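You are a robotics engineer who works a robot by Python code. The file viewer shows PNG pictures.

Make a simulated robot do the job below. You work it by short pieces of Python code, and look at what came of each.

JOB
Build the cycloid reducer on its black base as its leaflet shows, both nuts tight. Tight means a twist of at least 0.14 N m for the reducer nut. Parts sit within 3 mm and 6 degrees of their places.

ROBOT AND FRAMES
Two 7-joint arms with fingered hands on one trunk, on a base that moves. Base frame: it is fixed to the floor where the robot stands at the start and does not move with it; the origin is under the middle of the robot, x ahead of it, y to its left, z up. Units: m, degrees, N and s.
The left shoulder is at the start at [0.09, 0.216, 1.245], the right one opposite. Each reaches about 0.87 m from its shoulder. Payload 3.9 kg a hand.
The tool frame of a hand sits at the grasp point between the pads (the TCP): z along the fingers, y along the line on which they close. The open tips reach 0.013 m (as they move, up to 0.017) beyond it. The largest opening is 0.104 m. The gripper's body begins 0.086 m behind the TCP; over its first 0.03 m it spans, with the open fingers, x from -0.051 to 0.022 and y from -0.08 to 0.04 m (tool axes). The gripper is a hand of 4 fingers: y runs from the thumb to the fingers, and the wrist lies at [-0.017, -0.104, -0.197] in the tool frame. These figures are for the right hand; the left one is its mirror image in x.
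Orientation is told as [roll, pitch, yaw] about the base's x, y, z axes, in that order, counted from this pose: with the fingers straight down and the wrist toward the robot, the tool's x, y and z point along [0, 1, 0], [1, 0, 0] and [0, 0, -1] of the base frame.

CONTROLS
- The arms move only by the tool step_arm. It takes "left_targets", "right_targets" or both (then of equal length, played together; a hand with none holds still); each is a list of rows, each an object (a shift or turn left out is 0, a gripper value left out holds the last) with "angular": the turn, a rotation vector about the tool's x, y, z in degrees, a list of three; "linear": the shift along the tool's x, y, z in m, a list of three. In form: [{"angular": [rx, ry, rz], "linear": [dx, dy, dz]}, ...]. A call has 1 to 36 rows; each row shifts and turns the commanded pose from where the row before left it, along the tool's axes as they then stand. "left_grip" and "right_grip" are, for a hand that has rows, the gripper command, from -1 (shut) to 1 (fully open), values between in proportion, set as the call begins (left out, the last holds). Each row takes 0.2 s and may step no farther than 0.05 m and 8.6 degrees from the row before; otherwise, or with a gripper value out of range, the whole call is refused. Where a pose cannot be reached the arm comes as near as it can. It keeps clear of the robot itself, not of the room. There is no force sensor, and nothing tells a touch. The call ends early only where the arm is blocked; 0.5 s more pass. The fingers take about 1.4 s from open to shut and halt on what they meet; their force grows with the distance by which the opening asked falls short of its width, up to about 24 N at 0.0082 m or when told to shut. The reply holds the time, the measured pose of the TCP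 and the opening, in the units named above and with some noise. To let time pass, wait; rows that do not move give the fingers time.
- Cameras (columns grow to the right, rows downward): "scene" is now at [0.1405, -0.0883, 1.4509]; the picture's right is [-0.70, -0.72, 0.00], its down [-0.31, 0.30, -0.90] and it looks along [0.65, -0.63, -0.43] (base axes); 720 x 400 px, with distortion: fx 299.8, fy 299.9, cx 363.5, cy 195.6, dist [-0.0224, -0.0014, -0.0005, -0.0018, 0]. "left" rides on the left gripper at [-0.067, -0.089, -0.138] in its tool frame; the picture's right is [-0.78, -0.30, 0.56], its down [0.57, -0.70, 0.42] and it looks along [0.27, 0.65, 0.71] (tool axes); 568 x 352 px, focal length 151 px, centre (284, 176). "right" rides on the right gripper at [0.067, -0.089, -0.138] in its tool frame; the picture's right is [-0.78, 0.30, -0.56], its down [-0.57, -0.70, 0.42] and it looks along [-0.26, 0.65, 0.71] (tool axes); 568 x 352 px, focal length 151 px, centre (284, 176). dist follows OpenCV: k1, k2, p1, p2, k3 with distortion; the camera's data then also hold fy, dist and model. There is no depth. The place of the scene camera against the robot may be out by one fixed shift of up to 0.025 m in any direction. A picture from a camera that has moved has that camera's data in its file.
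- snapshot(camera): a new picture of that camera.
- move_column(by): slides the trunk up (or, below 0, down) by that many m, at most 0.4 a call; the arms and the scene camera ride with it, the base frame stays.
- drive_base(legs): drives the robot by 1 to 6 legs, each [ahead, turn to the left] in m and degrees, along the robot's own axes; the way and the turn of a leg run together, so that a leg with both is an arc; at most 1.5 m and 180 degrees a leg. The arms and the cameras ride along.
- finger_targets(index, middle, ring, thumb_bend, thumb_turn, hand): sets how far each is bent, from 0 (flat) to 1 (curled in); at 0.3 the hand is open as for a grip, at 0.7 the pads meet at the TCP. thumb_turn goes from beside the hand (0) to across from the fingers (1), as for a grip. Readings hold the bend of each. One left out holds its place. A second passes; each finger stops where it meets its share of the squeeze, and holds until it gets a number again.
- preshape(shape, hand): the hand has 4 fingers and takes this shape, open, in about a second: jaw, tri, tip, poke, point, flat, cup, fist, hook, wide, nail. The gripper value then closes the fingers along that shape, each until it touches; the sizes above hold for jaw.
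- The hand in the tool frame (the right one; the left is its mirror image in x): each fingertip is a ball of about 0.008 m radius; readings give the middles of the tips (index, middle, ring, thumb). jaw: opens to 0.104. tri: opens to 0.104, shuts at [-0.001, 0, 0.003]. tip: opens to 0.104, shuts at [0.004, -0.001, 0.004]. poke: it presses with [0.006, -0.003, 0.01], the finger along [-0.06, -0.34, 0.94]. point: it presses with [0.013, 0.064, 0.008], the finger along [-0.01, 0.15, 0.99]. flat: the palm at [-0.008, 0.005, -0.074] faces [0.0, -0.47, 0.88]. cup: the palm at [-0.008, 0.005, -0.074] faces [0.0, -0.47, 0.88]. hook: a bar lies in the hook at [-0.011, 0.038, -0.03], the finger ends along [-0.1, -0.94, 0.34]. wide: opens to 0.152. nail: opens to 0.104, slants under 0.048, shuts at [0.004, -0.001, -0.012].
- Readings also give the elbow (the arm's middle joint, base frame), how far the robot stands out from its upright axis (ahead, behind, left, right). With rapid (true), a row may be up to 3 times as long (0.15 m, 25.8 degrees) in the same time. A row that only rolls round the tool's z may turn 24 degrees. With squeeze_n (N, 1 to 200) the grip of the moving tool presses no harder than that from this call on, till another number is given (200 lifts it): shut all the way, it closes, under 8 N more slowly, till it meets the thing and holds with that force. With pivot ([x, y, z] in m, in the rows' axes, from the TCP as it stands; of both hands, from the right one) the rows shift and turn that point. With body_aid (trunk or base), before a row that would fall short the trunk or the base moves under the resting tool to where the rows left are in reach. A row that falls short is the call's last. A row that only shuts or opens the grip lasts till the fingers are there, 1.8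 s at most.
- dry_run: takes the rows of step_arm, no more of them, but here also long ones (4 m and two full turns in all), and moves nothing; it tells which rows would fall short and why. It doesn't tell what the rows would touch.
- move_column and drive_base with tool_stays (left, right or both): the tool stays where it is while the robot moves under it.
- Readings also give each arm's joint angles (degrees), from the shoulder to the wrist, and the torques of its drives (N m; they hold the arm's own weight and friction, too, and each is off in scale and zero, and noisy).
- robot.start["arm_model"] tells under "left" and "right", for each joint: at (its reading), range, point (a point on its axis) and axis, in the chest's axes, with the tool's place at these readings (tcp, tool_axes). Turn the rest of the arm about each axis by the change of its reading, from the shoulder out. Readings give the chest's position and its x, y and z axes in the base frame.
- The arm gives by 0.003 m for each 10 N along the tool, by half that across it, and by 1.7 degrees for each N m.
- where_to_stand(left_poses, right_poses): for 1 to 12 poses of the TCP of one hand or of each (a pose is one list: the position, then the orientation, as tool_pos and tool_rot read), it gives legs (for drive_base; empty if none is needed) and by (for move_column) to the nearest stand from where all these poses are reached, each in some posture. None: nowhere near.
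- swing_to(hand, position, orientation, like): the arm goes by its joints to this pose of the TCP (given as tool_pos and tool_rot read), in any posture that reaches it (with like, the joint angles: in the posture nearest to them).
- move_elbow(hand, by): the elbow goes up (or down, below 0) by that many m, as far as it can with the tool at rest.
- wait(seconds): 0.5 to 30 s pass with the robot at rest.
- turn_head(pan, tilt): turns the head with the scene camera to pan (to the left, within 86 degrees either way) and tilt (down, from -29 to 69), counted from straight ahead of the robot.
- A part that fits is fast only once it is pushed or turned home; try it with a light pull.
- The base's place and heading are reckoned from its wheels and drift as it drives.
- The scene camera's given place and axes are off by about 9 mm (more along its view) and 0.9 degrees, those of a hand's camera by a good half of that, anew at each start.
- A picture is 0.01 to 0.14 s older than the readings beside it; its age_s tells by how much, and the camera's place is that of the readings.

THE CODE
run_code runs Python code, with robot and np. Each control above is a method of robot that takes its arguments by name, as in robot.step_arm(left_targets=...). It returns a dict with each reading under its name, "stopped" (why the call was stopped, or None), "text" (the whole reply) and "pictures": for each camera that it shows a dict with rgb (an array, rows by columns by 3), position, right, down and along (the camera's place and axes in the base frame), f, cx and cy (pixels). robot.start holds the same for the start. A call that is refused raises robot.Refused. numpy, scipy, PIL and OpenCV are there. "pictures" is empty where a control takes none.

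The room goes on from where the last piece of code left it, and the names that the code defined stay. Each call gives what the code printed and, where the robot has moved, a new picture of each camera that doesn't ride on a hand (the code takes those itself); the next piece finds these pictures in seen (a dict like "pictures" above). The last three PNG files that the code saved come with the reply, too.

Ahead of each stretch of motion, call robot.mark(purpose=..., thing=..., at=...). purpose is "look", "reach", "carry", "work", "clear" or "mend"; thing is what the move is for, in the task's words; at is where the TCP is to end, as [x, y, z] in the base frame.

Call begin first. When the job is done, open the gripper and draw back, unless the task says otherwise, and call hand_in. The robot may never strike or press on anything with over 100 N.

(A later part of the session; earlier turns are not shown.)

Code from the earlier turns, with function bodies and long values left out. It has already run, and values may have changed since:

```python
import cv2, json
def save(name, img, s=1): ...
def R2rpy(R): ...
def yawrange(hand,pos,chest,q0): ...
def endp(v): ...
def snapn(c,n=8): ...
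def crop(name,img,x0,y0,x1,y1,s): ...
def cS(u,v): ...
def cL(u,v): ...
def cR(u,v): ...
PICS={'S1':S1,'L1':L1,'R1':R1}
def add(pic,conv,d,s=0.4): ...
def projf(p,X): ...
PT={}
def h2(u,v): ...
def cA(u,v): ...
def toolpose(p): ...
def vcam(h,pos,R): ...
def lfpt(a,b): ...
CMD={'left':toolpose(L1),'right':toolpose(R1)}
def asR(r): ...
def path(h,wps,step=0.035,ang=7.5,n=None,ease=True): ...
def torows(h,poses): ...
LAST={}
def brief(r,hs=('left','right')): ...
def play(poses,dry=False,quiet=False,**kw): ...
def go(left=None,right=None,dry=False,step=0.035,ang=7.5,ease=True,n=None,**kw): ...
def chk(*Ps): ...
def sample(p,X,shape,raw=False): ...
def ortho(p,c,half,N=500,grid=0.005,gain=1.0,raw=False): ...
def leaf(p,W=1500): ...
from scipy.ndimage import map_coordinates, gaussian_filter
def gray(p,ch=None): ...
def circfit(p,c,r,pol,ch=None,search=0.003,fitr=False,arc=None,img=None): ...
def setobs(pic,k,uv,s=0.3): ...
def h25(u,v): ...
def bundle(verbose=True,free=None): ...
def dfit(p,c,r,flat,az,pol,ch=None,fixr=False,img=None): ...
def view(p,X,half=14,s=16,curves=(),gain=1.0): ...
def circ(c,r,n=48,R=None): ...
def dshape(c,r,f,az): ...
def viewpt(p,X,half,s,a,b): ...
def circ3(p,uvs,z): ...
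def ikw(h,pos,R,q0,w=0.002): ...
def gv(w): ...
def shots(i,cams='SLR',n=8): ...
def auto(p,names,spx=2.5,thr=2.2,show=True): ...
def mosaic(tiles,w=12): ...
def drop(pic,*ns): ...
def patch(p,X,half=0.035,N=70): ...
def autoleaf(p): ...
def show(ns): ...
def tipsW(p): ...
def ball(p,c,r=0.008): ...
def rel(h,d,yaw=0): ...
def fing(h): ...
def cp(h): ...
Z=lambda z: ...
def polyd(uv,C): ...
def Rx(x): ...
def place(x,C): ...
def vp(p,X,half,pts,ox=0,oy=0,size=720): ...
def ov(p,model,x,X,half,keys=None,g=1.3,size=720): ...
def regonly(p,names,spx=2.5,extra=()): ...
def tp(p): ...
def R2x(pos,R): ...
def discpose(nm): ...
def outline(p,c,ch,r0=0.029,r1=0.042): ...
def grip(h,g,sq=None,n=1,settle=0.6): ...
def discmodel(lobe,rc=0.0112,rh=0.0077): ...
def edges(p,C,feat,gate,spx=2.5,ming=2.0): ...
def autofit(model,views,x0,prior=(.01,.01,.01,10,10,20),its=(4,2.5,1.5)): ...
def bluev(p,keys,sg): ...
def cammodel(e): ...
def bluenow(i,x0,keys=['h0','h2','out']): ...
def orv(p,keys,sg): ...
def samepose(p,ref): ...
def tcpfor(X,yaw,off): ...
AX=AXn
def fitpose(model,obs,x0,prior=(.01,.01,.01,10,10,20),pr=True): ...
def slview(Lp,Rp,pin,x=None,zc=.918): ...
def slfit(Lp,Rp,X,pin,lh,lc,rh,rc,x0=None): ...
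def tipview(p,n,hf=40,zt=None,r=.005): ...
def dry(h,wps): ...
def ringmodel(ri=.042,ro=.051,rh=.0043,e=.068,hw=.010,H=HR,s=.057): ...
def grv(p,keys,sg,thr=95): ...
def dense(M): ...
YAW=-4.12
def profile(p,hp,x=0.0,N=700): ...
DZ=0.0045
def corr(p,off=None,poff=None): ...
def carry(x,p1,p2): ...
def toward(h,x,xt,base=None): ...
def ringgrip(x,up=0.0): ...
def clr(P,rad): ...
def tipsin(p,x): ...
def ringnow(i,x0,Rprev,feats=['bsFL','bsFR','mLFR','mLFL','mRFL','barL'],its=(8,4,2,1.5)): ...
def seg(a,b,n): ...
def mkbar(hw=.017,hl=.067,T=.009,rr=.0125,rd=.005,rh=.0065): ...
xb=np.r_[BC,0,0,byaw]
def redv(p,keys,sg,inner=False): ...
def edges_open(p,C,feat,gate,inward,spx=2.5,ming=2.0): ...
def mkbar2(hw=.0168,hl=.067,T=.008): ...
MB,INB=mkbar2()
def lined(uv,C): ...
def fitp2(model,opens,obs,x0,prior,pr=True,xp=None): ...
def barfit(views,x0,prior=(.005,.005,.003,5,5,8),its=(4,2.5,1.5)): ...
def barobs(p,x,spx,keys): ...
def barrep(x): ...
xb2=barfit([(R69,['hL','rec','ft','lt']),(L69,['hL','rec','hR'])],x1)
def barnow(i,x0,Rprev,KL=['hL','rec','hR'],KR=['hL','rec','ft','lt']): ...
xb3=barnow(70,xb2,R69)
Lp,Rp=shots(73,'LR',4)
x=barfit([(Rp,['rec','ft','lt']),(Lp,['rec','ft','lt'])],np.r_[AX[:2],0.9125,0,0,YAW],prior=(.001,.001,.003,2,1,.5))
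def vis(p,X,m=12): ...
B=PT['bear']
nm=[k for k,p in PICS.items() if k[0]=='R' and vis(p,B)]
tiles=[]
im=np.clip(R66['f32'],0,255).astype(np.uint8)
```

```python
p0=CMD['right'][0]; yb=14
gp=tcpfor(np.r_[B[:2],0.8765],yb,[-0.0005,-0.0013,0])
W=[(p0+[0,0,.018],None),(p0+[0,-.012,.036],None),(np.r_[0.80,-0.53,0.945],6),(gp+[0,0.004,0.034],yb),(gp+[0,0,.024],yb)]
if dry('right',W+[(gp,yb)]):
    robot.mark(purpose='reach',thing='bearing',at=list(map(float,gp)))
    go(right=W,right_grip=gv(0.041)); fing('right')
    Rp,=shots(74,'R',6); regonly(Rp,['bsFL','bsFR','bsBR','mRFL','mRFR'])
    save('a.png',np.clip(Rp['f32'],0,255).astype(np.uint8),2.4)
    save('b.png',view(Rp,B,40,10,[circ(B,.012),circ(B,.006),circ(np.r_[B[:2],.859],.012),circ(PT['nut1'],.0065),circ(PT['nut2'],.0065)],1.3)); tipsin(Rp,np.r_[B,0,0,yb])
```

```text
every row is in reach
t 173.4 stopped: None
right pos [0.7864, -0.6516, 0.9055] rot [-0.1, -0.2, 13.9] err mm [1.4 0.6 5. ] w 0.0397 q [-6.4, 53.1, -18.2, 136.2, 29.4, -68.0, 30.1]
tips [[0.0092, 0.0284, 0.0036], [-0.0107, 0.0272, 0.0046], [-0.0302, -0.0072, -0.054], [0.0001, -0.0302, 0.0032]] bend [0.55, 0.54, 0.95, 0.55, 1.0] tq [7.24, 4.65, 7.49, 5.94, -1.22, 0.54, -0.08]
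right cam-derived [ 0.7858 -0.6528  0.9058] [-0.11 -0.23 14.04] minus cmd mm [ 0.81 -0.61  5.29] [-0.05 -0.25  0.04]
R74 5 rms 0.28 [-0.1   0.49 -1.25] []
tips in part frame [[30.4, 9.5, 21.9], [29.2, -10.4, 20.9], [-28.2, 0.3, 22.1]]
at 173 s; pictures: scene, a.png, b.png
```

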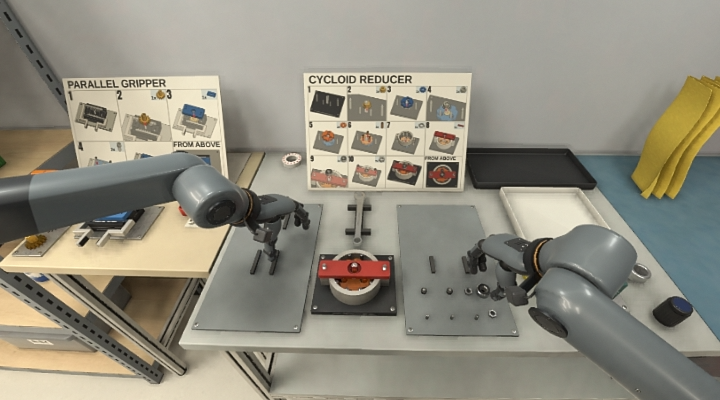

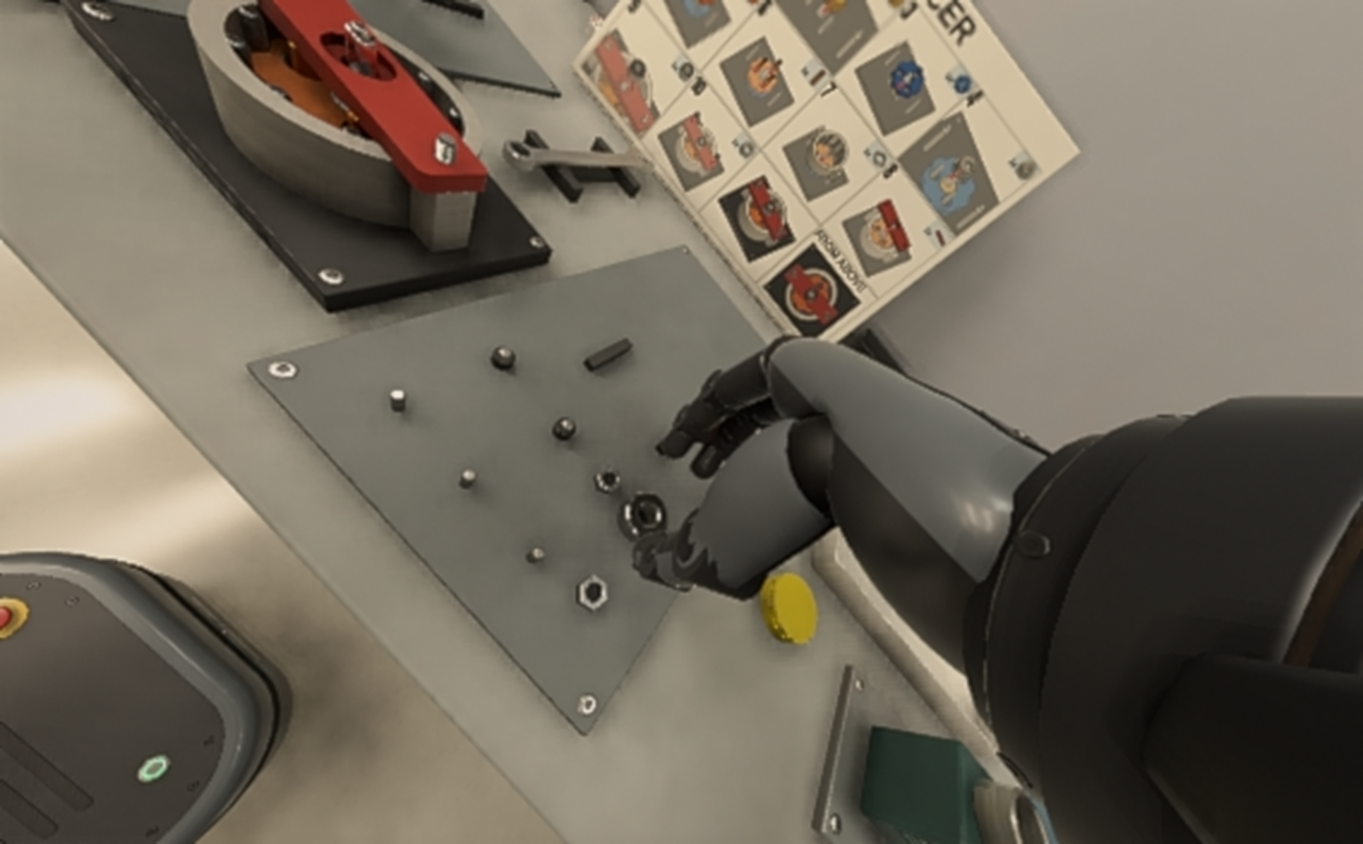

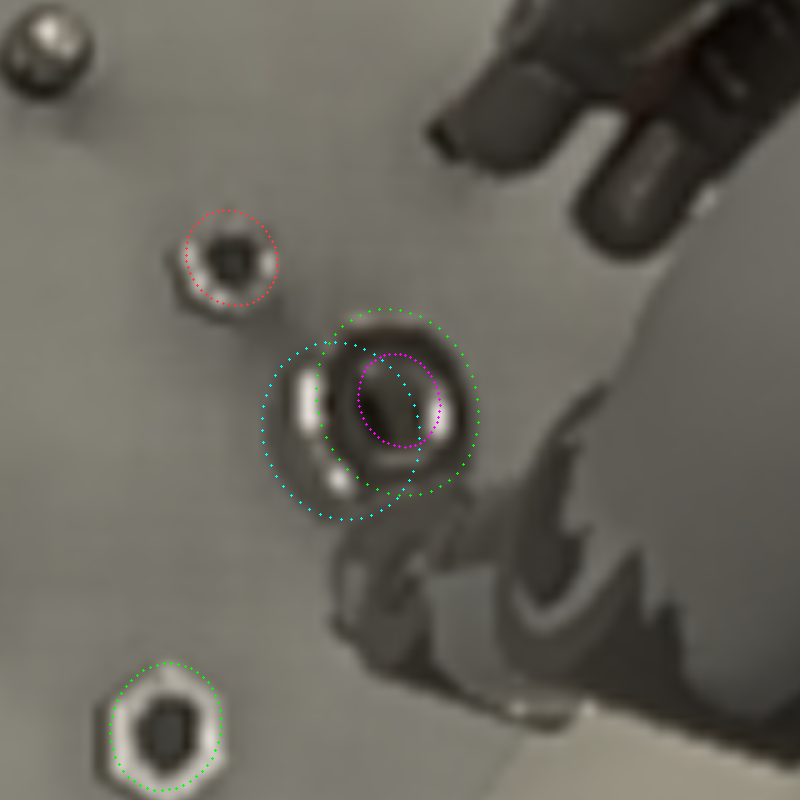

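```python
a=np.radians(yb); dv=np.array([np.cos(a),np.sin(a),0])
go(right=[rel('right',-0.002*dv+[0,0,-0.0255])],n=4)
Rp,=shots(75,'R',4); regonly(Rp,['bsFL','bsFR','bsBR','mRFL','mRFR']); tipsin(Rp,np.r_[B,0,0,yb])
a_,A_=tp(Rp); zt=(a_-Z(DZ)+np.array(Rp['tips'])[[0,1,3]]@A_.T)[:,2].mean()-B[2]; print(zt)
if -0.006<zt<-0.0028:
    grip('right',-1,9)
    Rq,=shots(76,'R',6); samepose(Rq,Rp); tipsin(Rq,np.r_[B,0,0,yb])
    C=[circ(B,.012),circ(B,.006),circ(np.r_[B[:2],.859],.012)]
    save('a.png',np.hstack([view(Rp,B,30,12,C,1.4),view(Rq,B,30,12,C,1.4)]))
```

```text
t 174.4 stopped: None
right pos [0.7843, -0.6517, 0.8791] rot [-0.1, -0.2, 13.8] err mm [1.2 1.  4.1] w 0.04 q [-7.9, 51.8, -20.7, 133.6, 26.0, -64.7, 29.7]
right cam-derived [ 0.7843 -0.651   0.8781] [-0.11 -0.09 13.99] minus cmd mm [1.19 1.72 3.07] [-0.08 -0.12 -0.01]
R75 4 rms 0.34 [-0.43 -0.77 -0.44] []
tips in part frame [[28.6, 10.3, -5.1], [27.4, -9.6, -6.0], [-30.0, 1.2, -4.7]]
-0.005264721654929527
t 176.6 stopped: None
right pos [0.7832, -0.6526, 0.8793] rot [-0.1, -0.1, 13.8] err mm [0.1 0.1 4.3] w 0.0164 q [-7.9, 51.8, -20.8, 133.6, 25.9, -64.7, 29.7]
tips [[0.0076, 0.015, 0.0046], [-0.0108, 0.0162, 0.0037], [-0.0295, -0.0059, -0.0629], [-0.0003, -0.0184, 0.0029]] bend [0.64, 0.64, 1.0, 0.63, 1.0] tq [6.24, 4.61, 7.02, 6.02, -1.0, 0.5, -0.14]
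right cam-derived [ 0.7842 -0.6519  0.8779] [-0.2  -0.13 13.98] minus cmd mm [1.12 0.82 2.94] [-0.16 -0.18 -0.02]
tips in part frame [[15.2, 8.7, -6.1], [16.4, -9.7, -5.1], [-18.2, 0.8, -4.4]]
at 177 s; pictures: scene, a.png
```

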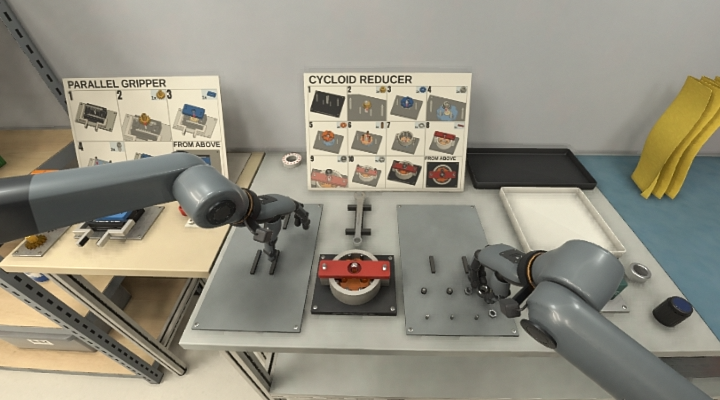

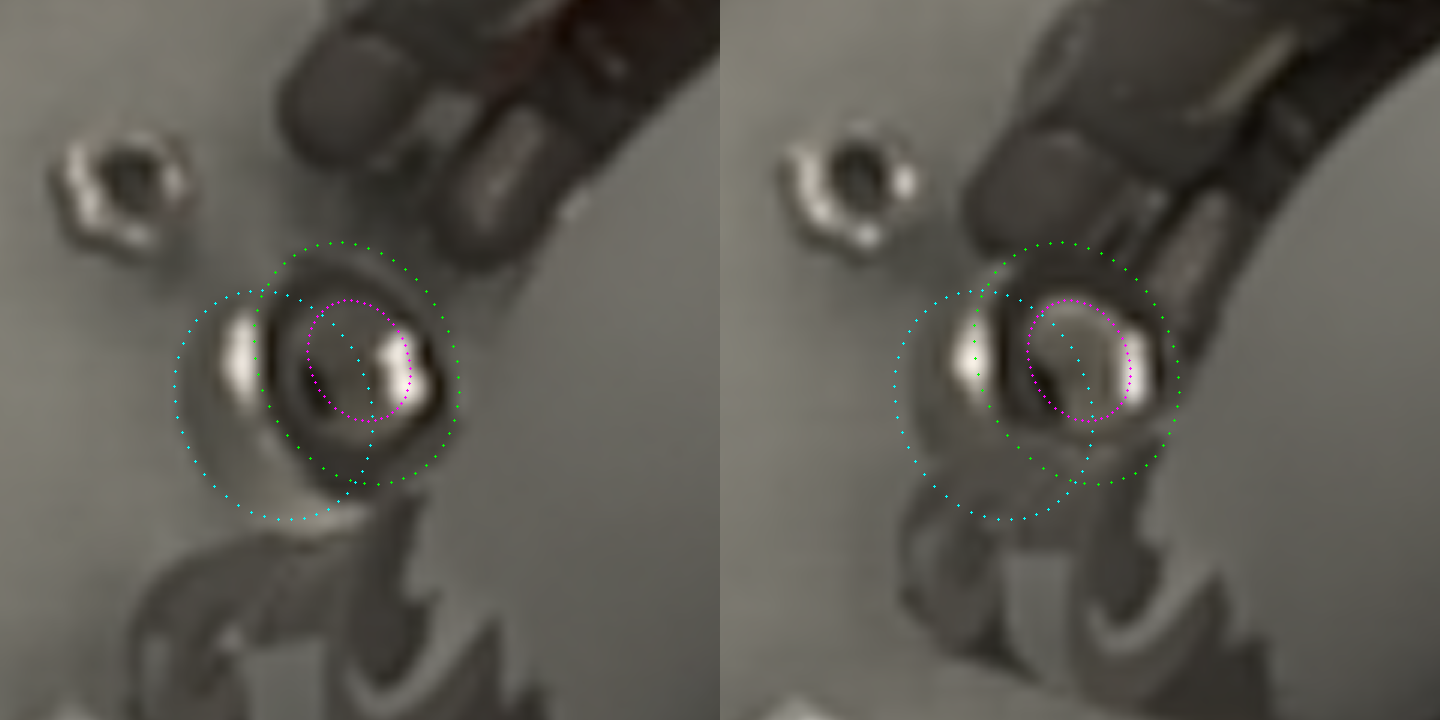

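```python
xr=np.r_[B[0]+.0003,B[1]+.0003,B[2]-.0004,0,0,yb]
tg=toward('right',xr,np.r_[AX[:2],0.9485,0,0,5]); p0=CMD['right'][0]
W=[(p0+[0,0,.022],None),(np.r_[p0[0]+.008,p0[1]+.05,tg[0][2]-.012],None),(np.r_[tg[0][0]-.008,tg[0][1]-.11,tg[0][2]+.006],tg[1]),(np.r_[tg[0][0],tg[0][1]-.02,tg[0][2]+.004],tg[1]),tg]
if dry('right',W):
    robot.mark(purpose='carry',thing='bearing',at=list(map(float,tg[0])))
    go(right=W); fing('right')
    Lp,Rp=shots(77,'LR',6); regonly(Lp,['bsBL','bsFL','bsFR','mLFR']); regonly(Rp,['bsBL','bsFL','bsFR','mLFR','mLFL','mRFL'])
    x1=carry(xr,R76,Rp); print(x1.round(4))
    MBR={'top':circ([0,0,0],.012),'hole':circ([0,0,0],.006),'bot':circ([0,0,-.015],.012),'seal':circ([0,0,0],.0093)}
    save('a.png',np.hstack([ov(Rp,MBR,x1,x1[:3]+[0,0,-.012],32,['top','hole','bot'],1.5),ov(Lp,MBR,x1,x1[:3]+[0,0,-.012],45,['top','hole','bot'],1.5)]))
    save('b.png',np.hstack([ov(Rp,MBR,x1,x1[:3]+[0,0,-.012],32,[],1.5) if 0 else view(Rp,x1[:3]+[0,0,-.012],32,11.25,[],1.5),view(Lp,x1[:3]+[0,0,-.012],45,8,[],1.5)]))
```

```text
every row is in reach
t 179.1 stopped: None
right pos [0.8175, -0.4028, 0.952] rot [0.0, 0.1, 5.2] err mm [-0.1  2.4  2.7] w 0.0157 q [31.9, 22.0, -53.8, 120.7, 7.9, -98.2, 60.7]
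tips [[0.0076, 0.015, 0.0046], [-0.0108, 0.0162, 0.0037], [-0.03, -0.0047, -0.064], [0.0004, -0.0176, 0.0028]] bend [0.64, 0.64, 1.0, 0.63, 1.0] tq [11.57, -1.96, 7.51, 6.64, -1.44, 0.44, -0.08]
left cam-derived [ 0.9051 -0.2647  0.9103] [ -0.12   0.11 -30.33] minus cmd mm [1.13 0.26 0.29] [-0.05  0.15 -0.33]
right cam-derived [ 0.8174 -0.4028  0.9519] [-0.12  0.09  5.28] minus cmd mm [-0.18  2.47  2.61] [-0.13  0.08  0.28]
L77 3 rms 0.16 [-0.66 -0.02  0.22] []
R77 5 rms 0.17 [-0.57  0.05 -0.44] []
[ 0.817  -0.4036  0.948   0.0083  0.2014  5.3293]
at 179 s; pictures: scene, a.png, b.png
```

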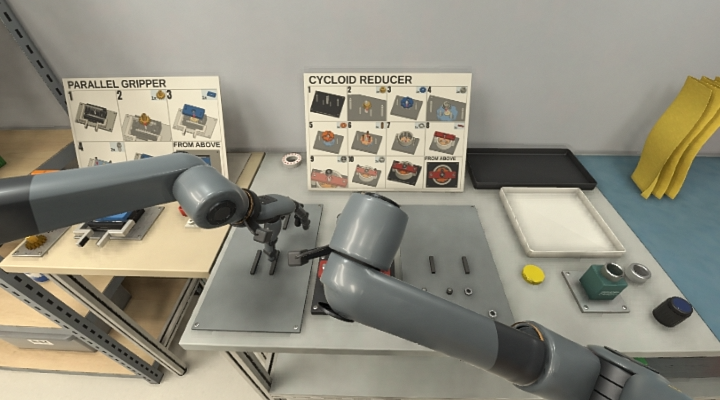

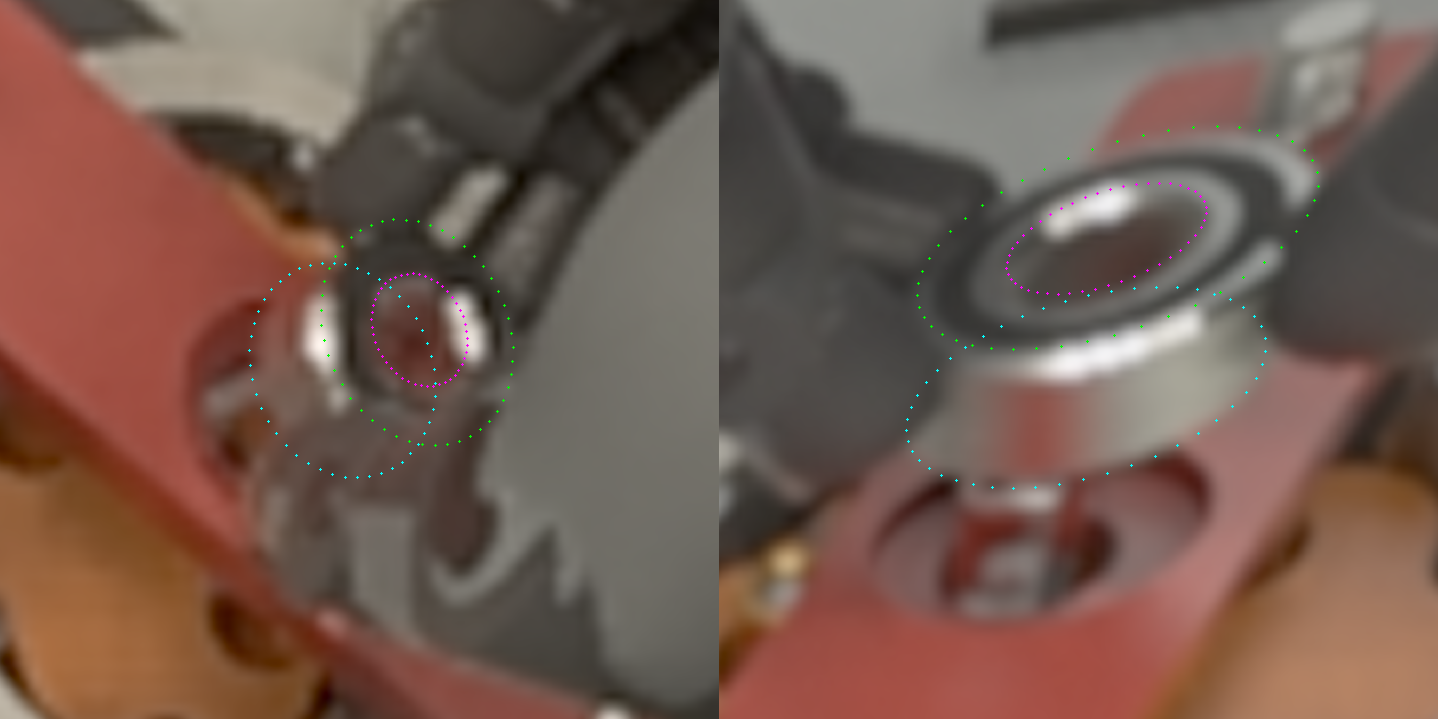

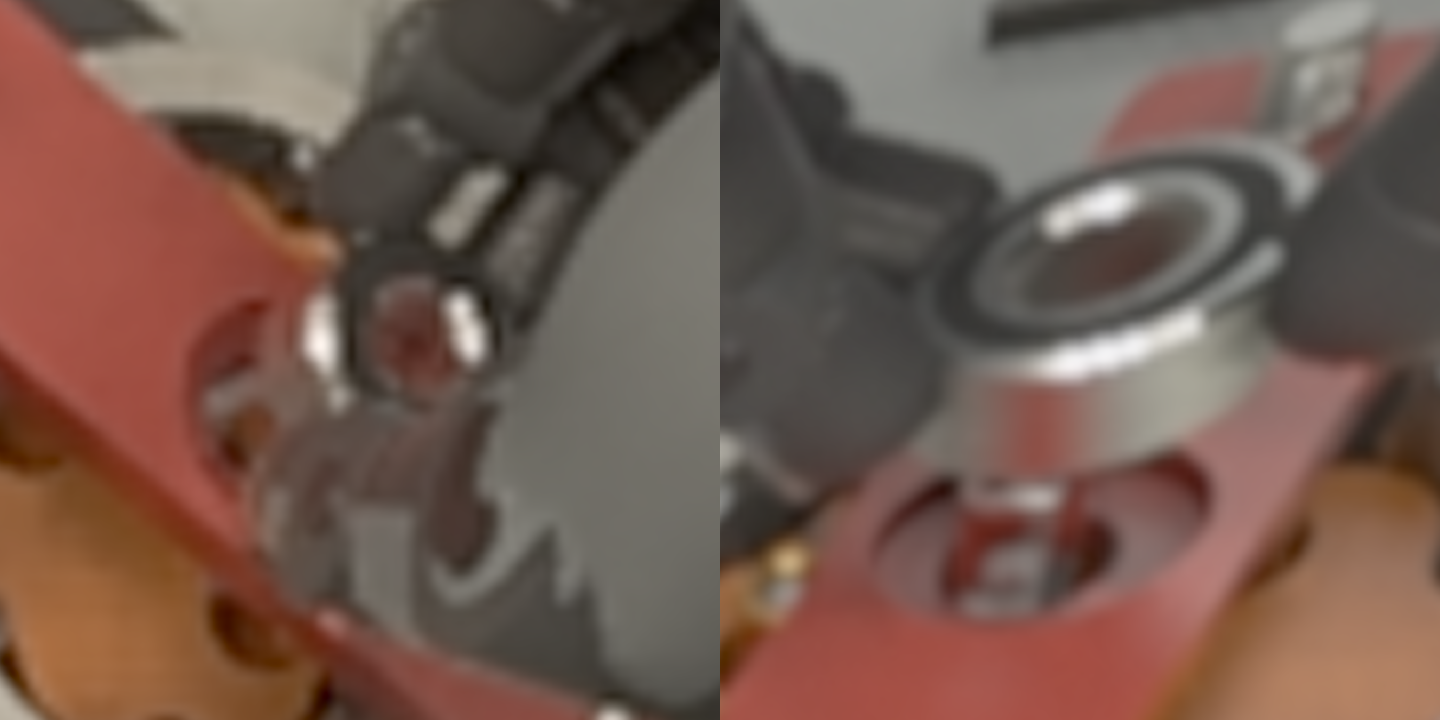

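```python
def unview(p,X,half,s,pts,x0=0):
    u,v=projf(corr(p),np.array(X,float))[0]; return (np.array(pts,float)-[x0,0]+.5)/s-half+[u,v]
def ridge(p,C,spx=2.5,mind=4):
    g=p['f32'].mean(2); uv=projf(corr(p),C); t=np.roll(uv,-1,0)-np.roll(uv,1,0); t/=np.linalg.norm(t,axis=1)[:,None]; n=np.c_[-t[:,1],t[:,0]]; s=np.arange(-spx-1.5,spx+1.51,.25); out=[]
    for u,m in zip(uv,n):
        P=u+s[:,None]*m; v=gaussian_filter(np.minimum(map_coordinates(g,[P[:,1],P[:,0]],order=1),110),2); i=v[6:-6].argmin()+6
        if i in (6,len(s)-7) or min(v[:i].max(),v[i:].max())-v[i]<mind: continue
        out.append(u+(s[i]+.125*(v[i-1]-v[i+1])/(v[i-1]-2*v[i]+v[i+1]+1e-9))*m)
    return out
Xc=x1[:3]+[0,0,-.012]
lb=unview(L77,Xc,45,8,[(960,468),(1000,477),(1050,477),(1100,470),(1150,452),(1200,425),(1240,392)],720)
for Hb in (.0135,.014,.015):
  for rs in (.009,.0093):
    MBR={'top':circ([0,0,0],.012),'hole':circ([0,0,0],.006),'bot':circ([0,0,-Hb],.0118),'seal':circ([0,0,0],rs)}
    x=x1.copy()
    for it in range(2):
        ob=[(L77,'seal',ridge(L77,place(x,MBR['seal'])),.4),(R77,'seal',ridge(R77,place(x,MBR['seal']),1.5),.4),(L77,'bot',lb,.4)]
        x=fitpose(MBR,ob,x,(.003,.003,.003,5,5,.01),pr=it==1)
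    print(Hb,rs,len(ob[0][2]),len(ob[1][2]),'foot off',((place(x,np.array([[0,0,-Hb]]))[0]-np.r_[AX[:2],.927])*1000).round(1))
```

```text
pose [ 0.8174 -0.4038  0.947 ] tilt x,y [-2.7  1.2] yaw 5.3 sd [0.1  0.24 0.21 0.5  0.72 0.01] rms 1.45
0.0135 0.009 46 33 foot off [-1.5  1.   6.6]
pose [ 0.8175 -0.4046  0.9464] tilt x,y [-1.   1.2] yaw 5.3 sd [0.08 0.21 0.18 0.46 0.64 0.01] rms 1.33
0.0135 0.0093 45 36 foot off [-1.4  0.6  5.9]
pose [ 0.8175 -0.404   0.947 ] tilt x,y [-2.9  1.2] yaw 5.3 sd [0.09 0.23 0.2  0.5  0.72 0.01] rms 1.43
0.014 0.009 46 33 foot off [-1.5  0.7  6. ]
pose [ 0.8176 -0.4048  0.9463] tilt x,y [-1.1  1. ] yaw 5.3 sd [0.08 0.21 0.18 0.46 0.65 0.01] rms 1.21
0.014 0.0093 45 34 foot off [-1.3  0.3  5.3]
pose [ 0.8176 -0.4043  0.9467] tilt x,y [-3.5  0.7] yaw 5.3 sd [0.09 0.22 0.19 0.53 0.72 0.01] rms 1.58
0.015 0.009 45 35 foot off [-1.2  0.2  4.7]
pose [ 0.8177 -0.4051  0.9461] tilt x,y [-1.5  0.6] yaw 5.3 sd [0.08 0.22 0.19 0.48 0.62 0.01] rms 1.28
0.015 0.0093 45 33 foot off [-1.1 -0.1  4.1]
at 179 s; pictures: none, as the robot has not moved
```

```python
Hb=.014; MBR={'top':circ([0,0,0],.012),'hole':circ([0,0,0],.006),'bot':circ([0,0,-Hb],.0118),'seal':circ([0,0,0],.0093)}
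xr1=np.array([0.8176,-0.4047,0.9464,-1.2,1.0,5.3])
def bearnow(i,x0,Rprev,carried=True):
    Lp,Rp=shots(i,'LR',5); regonly(Lp,['bsBL','bsFL','bsFR','mLFR']); regonly(Rp,['bsBL','bsFL','bsFR','mLFR','mLFL','mRFL'])
    x=carry(x0,Rprev,Rp) if carried else x0.copy(); print('carried',x.round(4))
    for it in range(3):
        ob=[(Lp,'seal',ridge(Lp,place(x,MBR['seal'])),.4),(Rp,'seal',ridge(Rp,place(x,MBR['seal']),1.5),.4)]
        x=fitpose(MBR,ob,x,(.003,.003,.003,2,2,.01),pr=it==2)
    print('top off',((x[:2]-AX[:2])*1000).round(1),'foot off',((place(x,np.array([[0,0,-Hb]]))[0]-np.r_[AX[:2],.927])*1000).round(1)); tipsin(Rp,x)
    save('a.png',np.hstack([ov(Rp,MBR,x,x[:3]+[0,0,-.008],32,['seal','bot'],1.5),ov(Lp,MBR,x,x[:3]+[0,0,-.008],45,['seal','bot'],1.5)])); return x
tg=toward('right',xr1,np.r_[AX[0],AX[1],0.9425,0,0,5.3])
go(right=[tg,(tg[0]+[0,0,-.004],tg[1])],n=4); xr2=bearnow(78,xr1,R77)
```

```text
t 180.1 stopped: None
right pos [0.8199, -0.4036, 0.9449] rot [1.3, -1.1, 5.3] err mm [1.2 2.3 3.5] w 0.0157 q [30.3, 23.0, -54.1, 120.6, 6.6, -95.0, 61.2]
left cam-derived [ 0.905  -0.2647  0.9103] [ -0.12   0.11 -30.33] minus cmd mm [1.03 0.27 0.29] [-0.05  0.15 -0.33]
right cam-derived [ 0.818  -0.4031  0.9419] [ 1.31 -0.9   5.26] minus cmd mm [-0.7   2.81  0.54] [0.19 0.21 0.28]
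L78 3 rms 0.18 [-0.61 -0.06  0.26] []
R78 5 rms 0.13 [ 0.96 -0.25  0.33] []
carried [ 0.8199 -0.4054  0.9373  0.2876  0.0744  5.2905]
pose [ 0.8198 -0.405   0.9385] tilt x,y [ 0.3 -0.2] yaw 5.3 sd [0.08 0.22 0.2  0.49 0.68 0.01] rms 1.1
top off [1.1 0.4] foot off [ 1.2  0.5 -2.5]
tips in part frame [[14.4, 9.3, -5.0], [15.6, -9.1, -4.4], [-18.2, 2.1, -3.7]]
at 180 s; pictures: scene, a.png
```

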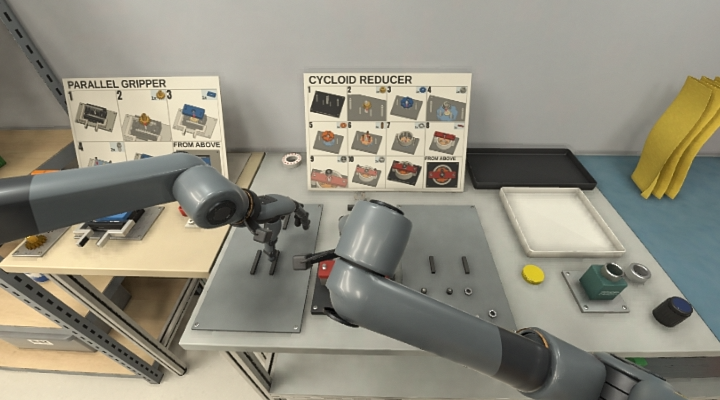

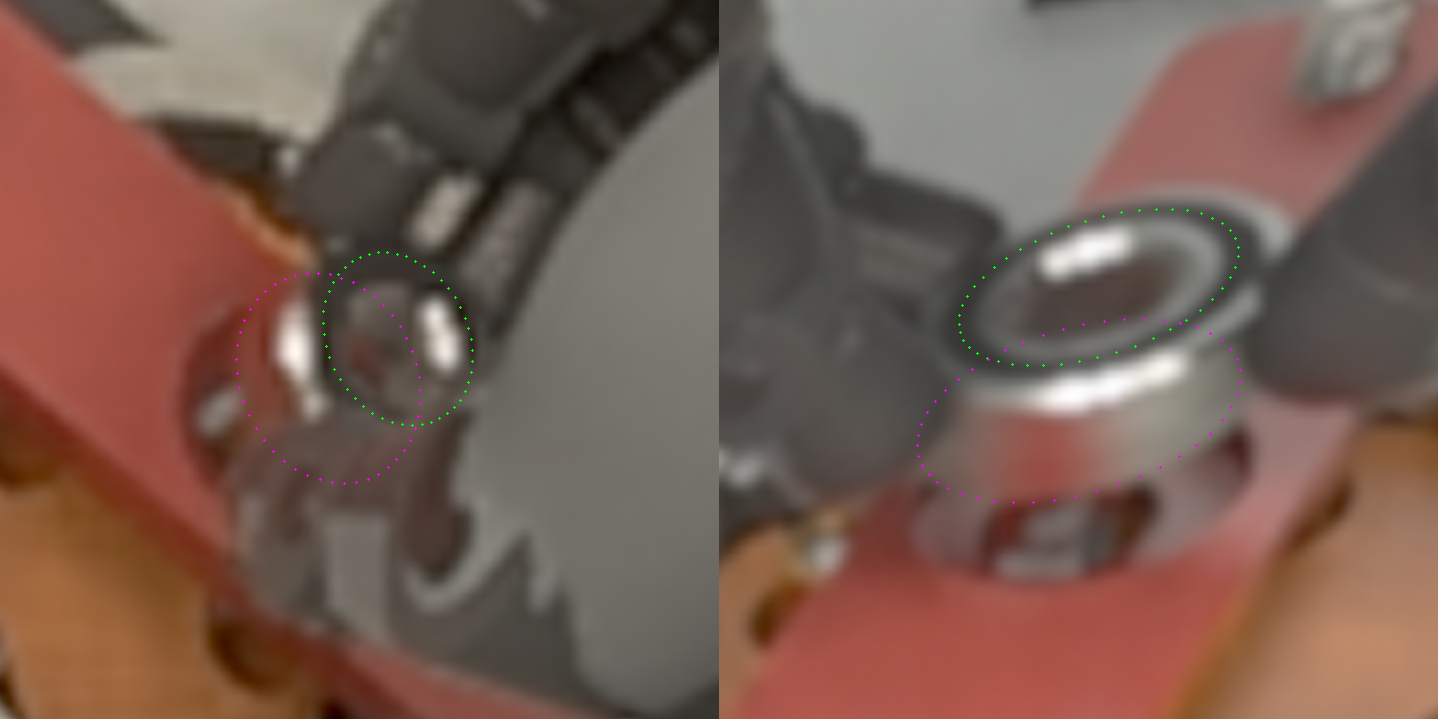

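```python
print(np.round(LAST['right_joint torques'],2))
p,R=CMD['right']
go(right=[(p+[-.0008,-.0003,-.0015],R),(p+[-.0008,-.0003,-.0118],R)],n=5); fing('right'); xr3=bearnow(79,xr2,R78)
```

```text
[11.66 -2.01  6.92  6.65 -1.46  0.43 -0.11]
t 181.4 stopped: None
right pos [0.8188, -0.4035, 0.9326] rot [1.3, -1.1, 5.3] err mm [0.9 2.7 3. ] w 0.0158 q [29.3, 23.4, -54.8, 120.0, 5.7, -93.4, 61.5]
tips [[0.0076, 0.015, 0.0046], [-0.0108, 0.0162, 0.0037], [-0.03, -0.0047, -0.064], [0.0004, -0.0176, 0.0028]] bend [0.64, 0.64, 1.0, 0.63, 1.0] tq [11.26, -2.64, 7.17, 6.5, -1.54, 0.35, -0.11]
left cam-derived [ 0.905  -0.2645  0.9103] [ -0.13   0.1  -30.32] minus cmd mm [1.04 0.46 0.3 ] [-0.06  0.15 -0.32]
right cam-derived [ 0.8183 -0.4039  0.9317] [ 1.21 -1.01  5.28] minus cmd mm [0.4  2.3  2.13] [0.09 0.1  0.29]
L79 3 rms 0.14 [-0.72 -0.01  0.25] []
R79 5 rms 0.12 [ 0.09 -0.1   0.03] []
carried [ 0.8191 -0.4056  0.928   0.2045 -0.2608  5.295 ]
pose [ 0.8191 -0.4055  0.9278] tilt x,y [ 0.1 -1.2] yaw 5.3 sd [0.09 0.27 0.26 0.56 0.73 0.01] rms 1.06
top off [ 0.4 -0.1] foot off [  0.7  -0.1 -13.2]
tips in part frame [[14.4, 9.2, -5.0], [15.6, -9.2, -4.5], [-18.2, 2.0, -3.2]]
at 181 s; pictures: scene, a.png
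```

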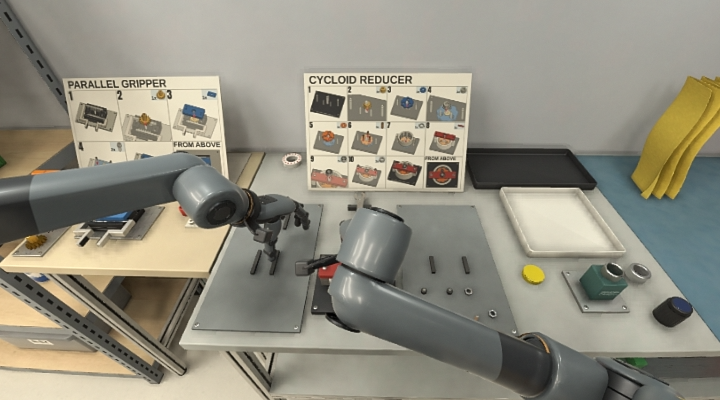

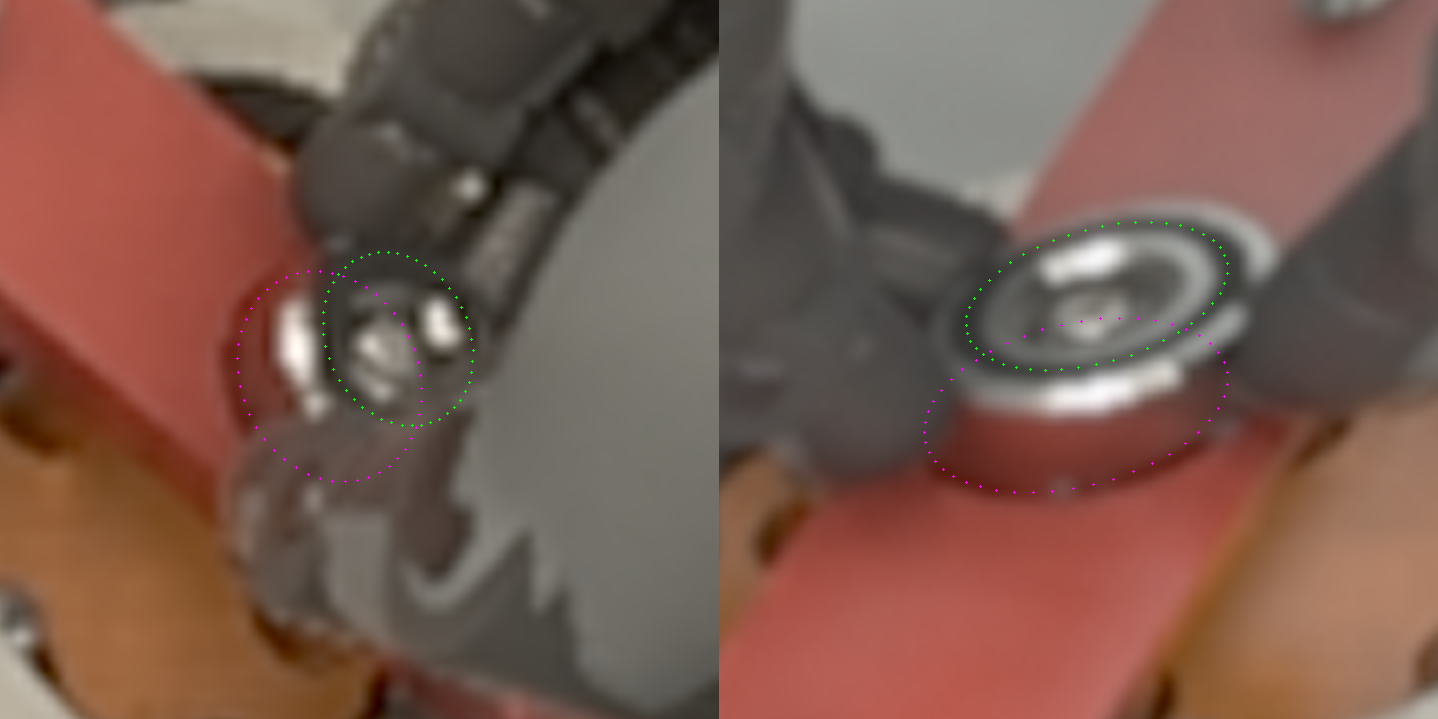

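```python
go(right=[rel('right',[-.0002,0,-.002])],n=2); fing('right')
grip('right',gv(0.034),settle=0)
xr4=bearnow(80,np.r_[AX[:2],0.9235,0,0,5.3],R79,False)
```

```text
t 182.0 stopped: None
right pos [0.8197, -0.4041, 0.9326] rot [1.3, -1.1, 5.3] err mm [2.  2.1 5. ] w 0.0158 q [29.2, 23.5, -54.8, 120.0, 5.6, -93.1, 61.5]
tips [[0.0076, 0.015, 0.0046], [-0.0117, 0.0151, 0.0041], [-0.03, -0.0047, -0.064], [0.0004, -0.0176, 0.0028]] bend [0.64, 0.64, 1.0, 0.63, 1.0] tq [10.33, -0.73, 6.74, 5.31, -1.36, 0.06, -0.18]
t 183.4 stopped: None
right pos [0.8196, -0.4056, 0.9328] rot [1.3, -1.0, 5.2] err mm [1.9 0.6 5.2] w 0.035 q [29.1, 23.5, -54.9, 119.9, 5.6, -93.1, 61.5]
tips [[0.0084, 0.0249, 0.0041], [-0.0103, 0.0248, 0.0037], [-0.0304, -0.0071, -0.0549], [0.0005, -0.0255, 0.004]] bend [0.56, 0.57, 0.95, 0.57, 1.0] tq [12.08, -2.89, 6.96, 6.67, -1.36, 0.36, -0.12]
left cam-derived [ 0.905  -0.2649  0.9104] [ -0.12   0.1  -30.35] minus cmd mm [0.97 0.13 0.41] [-0.05  0.14 -0.35]
right cam-derived [ 0.8169 -0.4064  0.929 ] [ 1.2  -0.98  5.1 ] minus cmd mm [-0.74 -0.22  1.39] [0.08 0.13 0.12]
L80 3 rms 0.2 [-0.66 -0.06  0.32] []
R80 5 rms 0.2 [1.15 0.99 0.46] []
carried [ 0.8187 -0.4054  0.9235  0.      0.      5.3   ]
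pose [ 0.8182 -0.4058  0.9249] tilt x,y [-3.9 -4.7] yaw 5.3 sd [0.08 0.16 0.19 0.95 1.1  0.01] rms 0.62
top off [-0.4 -0.4] foot off [  0.7  -1.3 -16. ]
tips in part frame [[24.7, 9.2, -4.6], [24.5, -9.5, -6.0], [-25.6, 1.4, -2.4]]
at 183 s; pictures: scene, a.png
```

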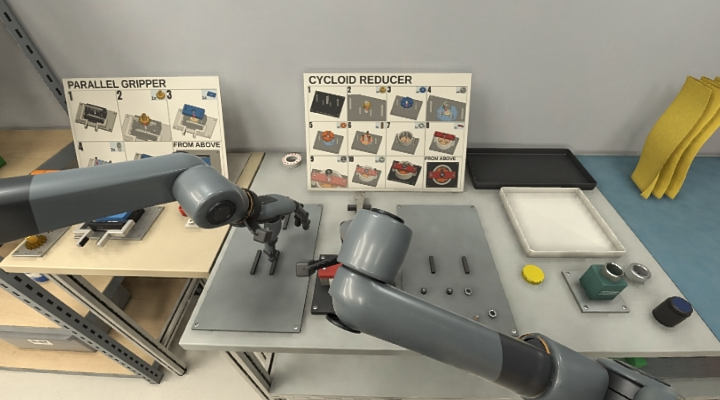

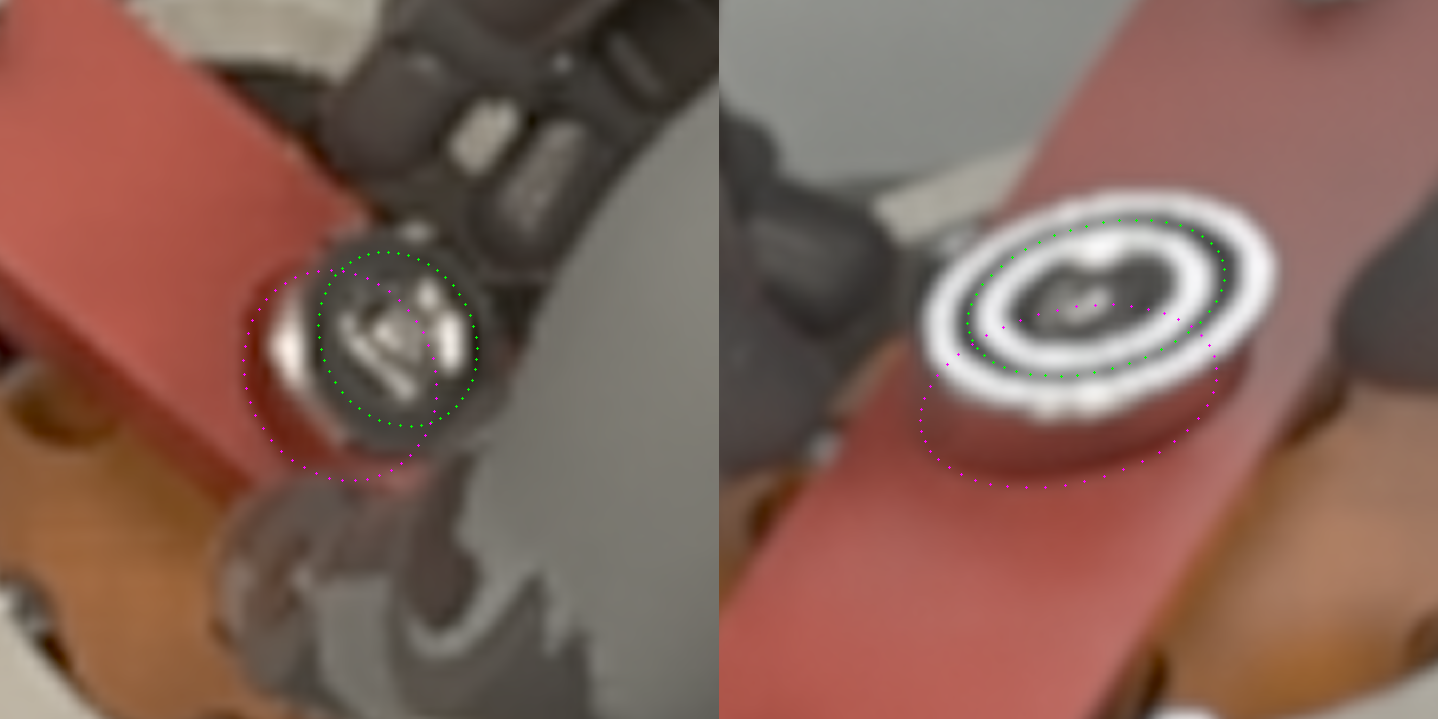

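```python
for p in (L79,L80):
    x=np.r_[AX[:2],0.927 if p is L79 else 0.9245,0,0,5.3]
    for pri in [(.0002,.0002,.004,.01,.01,.01),(.0002,.0002,.004,6,6,.01)]:
        for it in range(3):
            x=fitpose(MBR,[(p,'seal',ridge(p,place(x,MBR['seal'])),.3)],np.r_[AX[:2],x[2:]],pri,pr=it==2)
# recess depth from the pictures of the bar in the hand
T=[]
for p,x in ((L69,xb2),(L70,xb3),(R67,xb)):
    T.append(view(p,x[:3],28 if p['cam']=='left' else 18,240/(28 if p['cam']=='left' else 18),[place(x,circ([0,0,0],.0125)),place(x,circ([0,0,-.004],.007)),place(x,circ([0,0,-.004],.0125))],1.6)[:478,:478])
T.append(view(L80,np.r_[AX[:2],.92],36,240/36,[circ(np.r_[AX[:2],.9138],.0125),circ(np.r_[AX[:2],.9238],.0093)],1.3)[:478,:478])
T.append(view(R80,np.r_[AX[:2],.92],22,240/22,[circ(np.r_[AX[:2],.9138],.0125),circ(np.r_[AX[:2],.9238],.0093)],1.6)[:478,:478])
T.append(view(L73,np.r_[AX[:2],.92],36,240/36,[circ(np.r_[AX[:2],.9138],.0125),circ(np.r_[AX[:2],.9098],.007),circ(np.r_[AX[:2],.9098],.0125)],1.6)[:478,:478])
save('a.png',mosaic(T,3))
```

```text
pose [ 0.819  -0.4053  0.9279] tilt x,y [ 0. -0.] yaw 5.3 sd [0.07 0.22 0.21 0.01 0.01 0.01] rms 0.88
pose [ 0.8189 -0.4052  0.928 ] tilt x,y [ 0.3 -1. ] yaw 5.3 sd [0.08 0.27 0.25 0.46 0.66 0.01] rms 0.84
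pose [ 0.8182 -0.4054  0.9255] tilt x,y [-0. -0.] yaw 5.3 sd [0.07 0.19 0.2  0.01 0.01 0.01] rms 1.12
pose [ 0.8182 -0.4054  0.9254] tilt x,y [-3.8 -5.2] yaw 5.3 sd [0.07 0.2  0.22 1.19 1.44 0.01] rms 0.65
at 183 s; pictures: a.png
```

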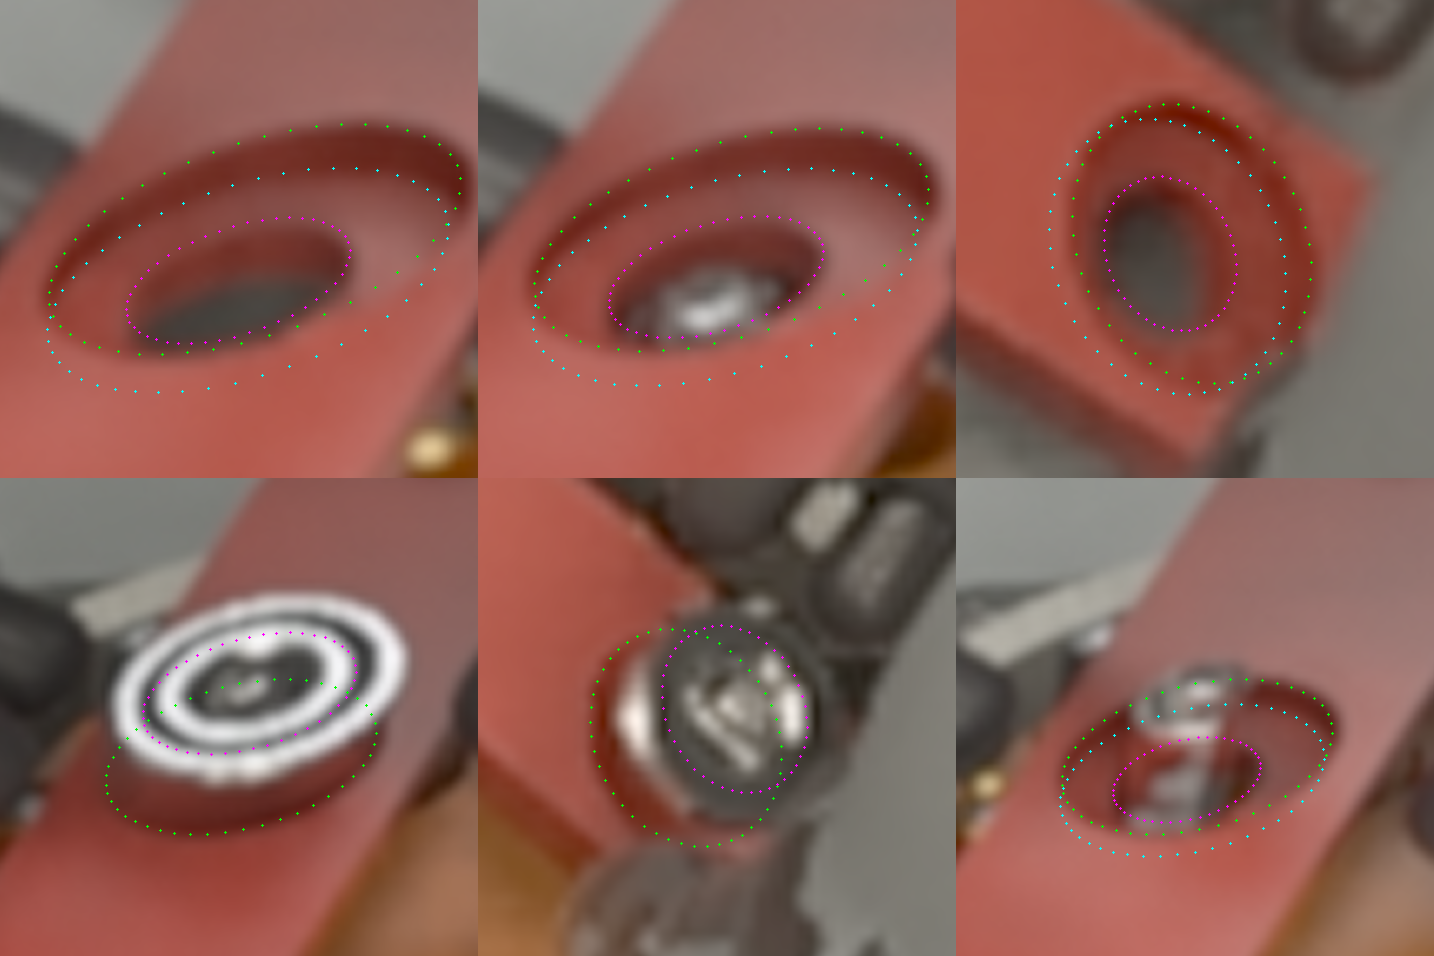

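```python
a_,A_=tp(R80); TW=a_-Z(DZ)+np.array(R80['tips'])@A_.T; print(((TW-np.r_[AX[:2],0])*1000).round(1))
p,R=CMD['right']; dm=np.r_[AX[0]+.0088,AX[1]-.0055,0.9238+.008]-TW[1]; print(dm)
top=p+dm
W=[(p+[0,0,dm[2]+.002],R),(p+[dm[0]*.4,dm[1]*.4,dm[2]+.007],R),(top+[0,0,.006],R)]
robot.mark(purpose='work',thing='bearing',at=list(map(float,top)))
go(right=W,n=5,quiet=True); print(np.round(LAST['right_joint torques'],2),LAST['right_tool_pos'])
go(right=[(top+[0,0,-.002],R)],n=3); fing('right')
Lp,Rp=shots(81,'LR',5); regonly(Lp,['bsBL','bsFL','bsFR','mLFR']); regonly(Rp,['bsBL','bsFL','bsFR','mLFR','mLFL','mRFL'])
tipsin(Rp,np.r_[AX[:2],.9238,0,0,0])
C=[circ(np.r_[AX[:2],.9138],.0125),circ(np.r_[AX[:2],.9238],.0093)]
save('a.png',np.hstack([view(Rp,np.r_[AX[:2],.92],30,12,C,1.6),view(Lp,np.r_[AX[:2],.92],45,8,C,1.3)]))
```

```text
[[ 23.7  10.8 921.5]
 [ 25.2  -7.9 921.5]
 [ -5.7 -32.1 979.1]
 [-25.8  -1.6 920.5]]
[-0.01642428  0.00236364  0.01029957]
[11.52 -3.2   6.62  6.08 -1.28  0.3  -0.12] [0.8021, -0.4031, 0.9466]
t 185.8 stopped: None
right pos [0.8021, -0.4037, 0.9399] rot [1.2, -1.1, 5.2] err mm [0.9 0.2 4. ] w 0.0349 q [28.4, 23.1, -55.6, 122.8, 4.4, -95.9, 62.0]
tips [[0.0084, 0.0249, 0.0041], [-0.0112, 0.0254, 0.0026], [-0.0299, -0.0068, -0.0534], [0.0005, -0.0255, 0.004]] bend [0.57, 0.57, 0.95, 0.57, 1.0] tq [10.46, -3.15, 5.58, 5.81, -0.94, 0.26, -0.09]
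left cam-derived [ 0.905  -0.2648  0.9105] [ -0.12   0.1  -30.33] minus cmd mm [0.96 0.17 0.51] [-0.05  0.14 -0.33]
right cam-derived [ 0.8015 -0.4024  0.9382] [ 1.19 -1.    5.19] minus cmd mm [0.3  1.44 2.32] [0.07 0.11 0.2 ]
L81 3 rms 0.16 [-0.64 -0.04  0.25] []
R81 5 rms 0.12 [ 0.76 -0.24  0.27] []
tips in part frame [[7.8, 13.4, 6.8], [10.1, -6.1, 7.9], [-41.7, 1.0, 5.8]]
at 186 s; pictures: scene, a.png
```

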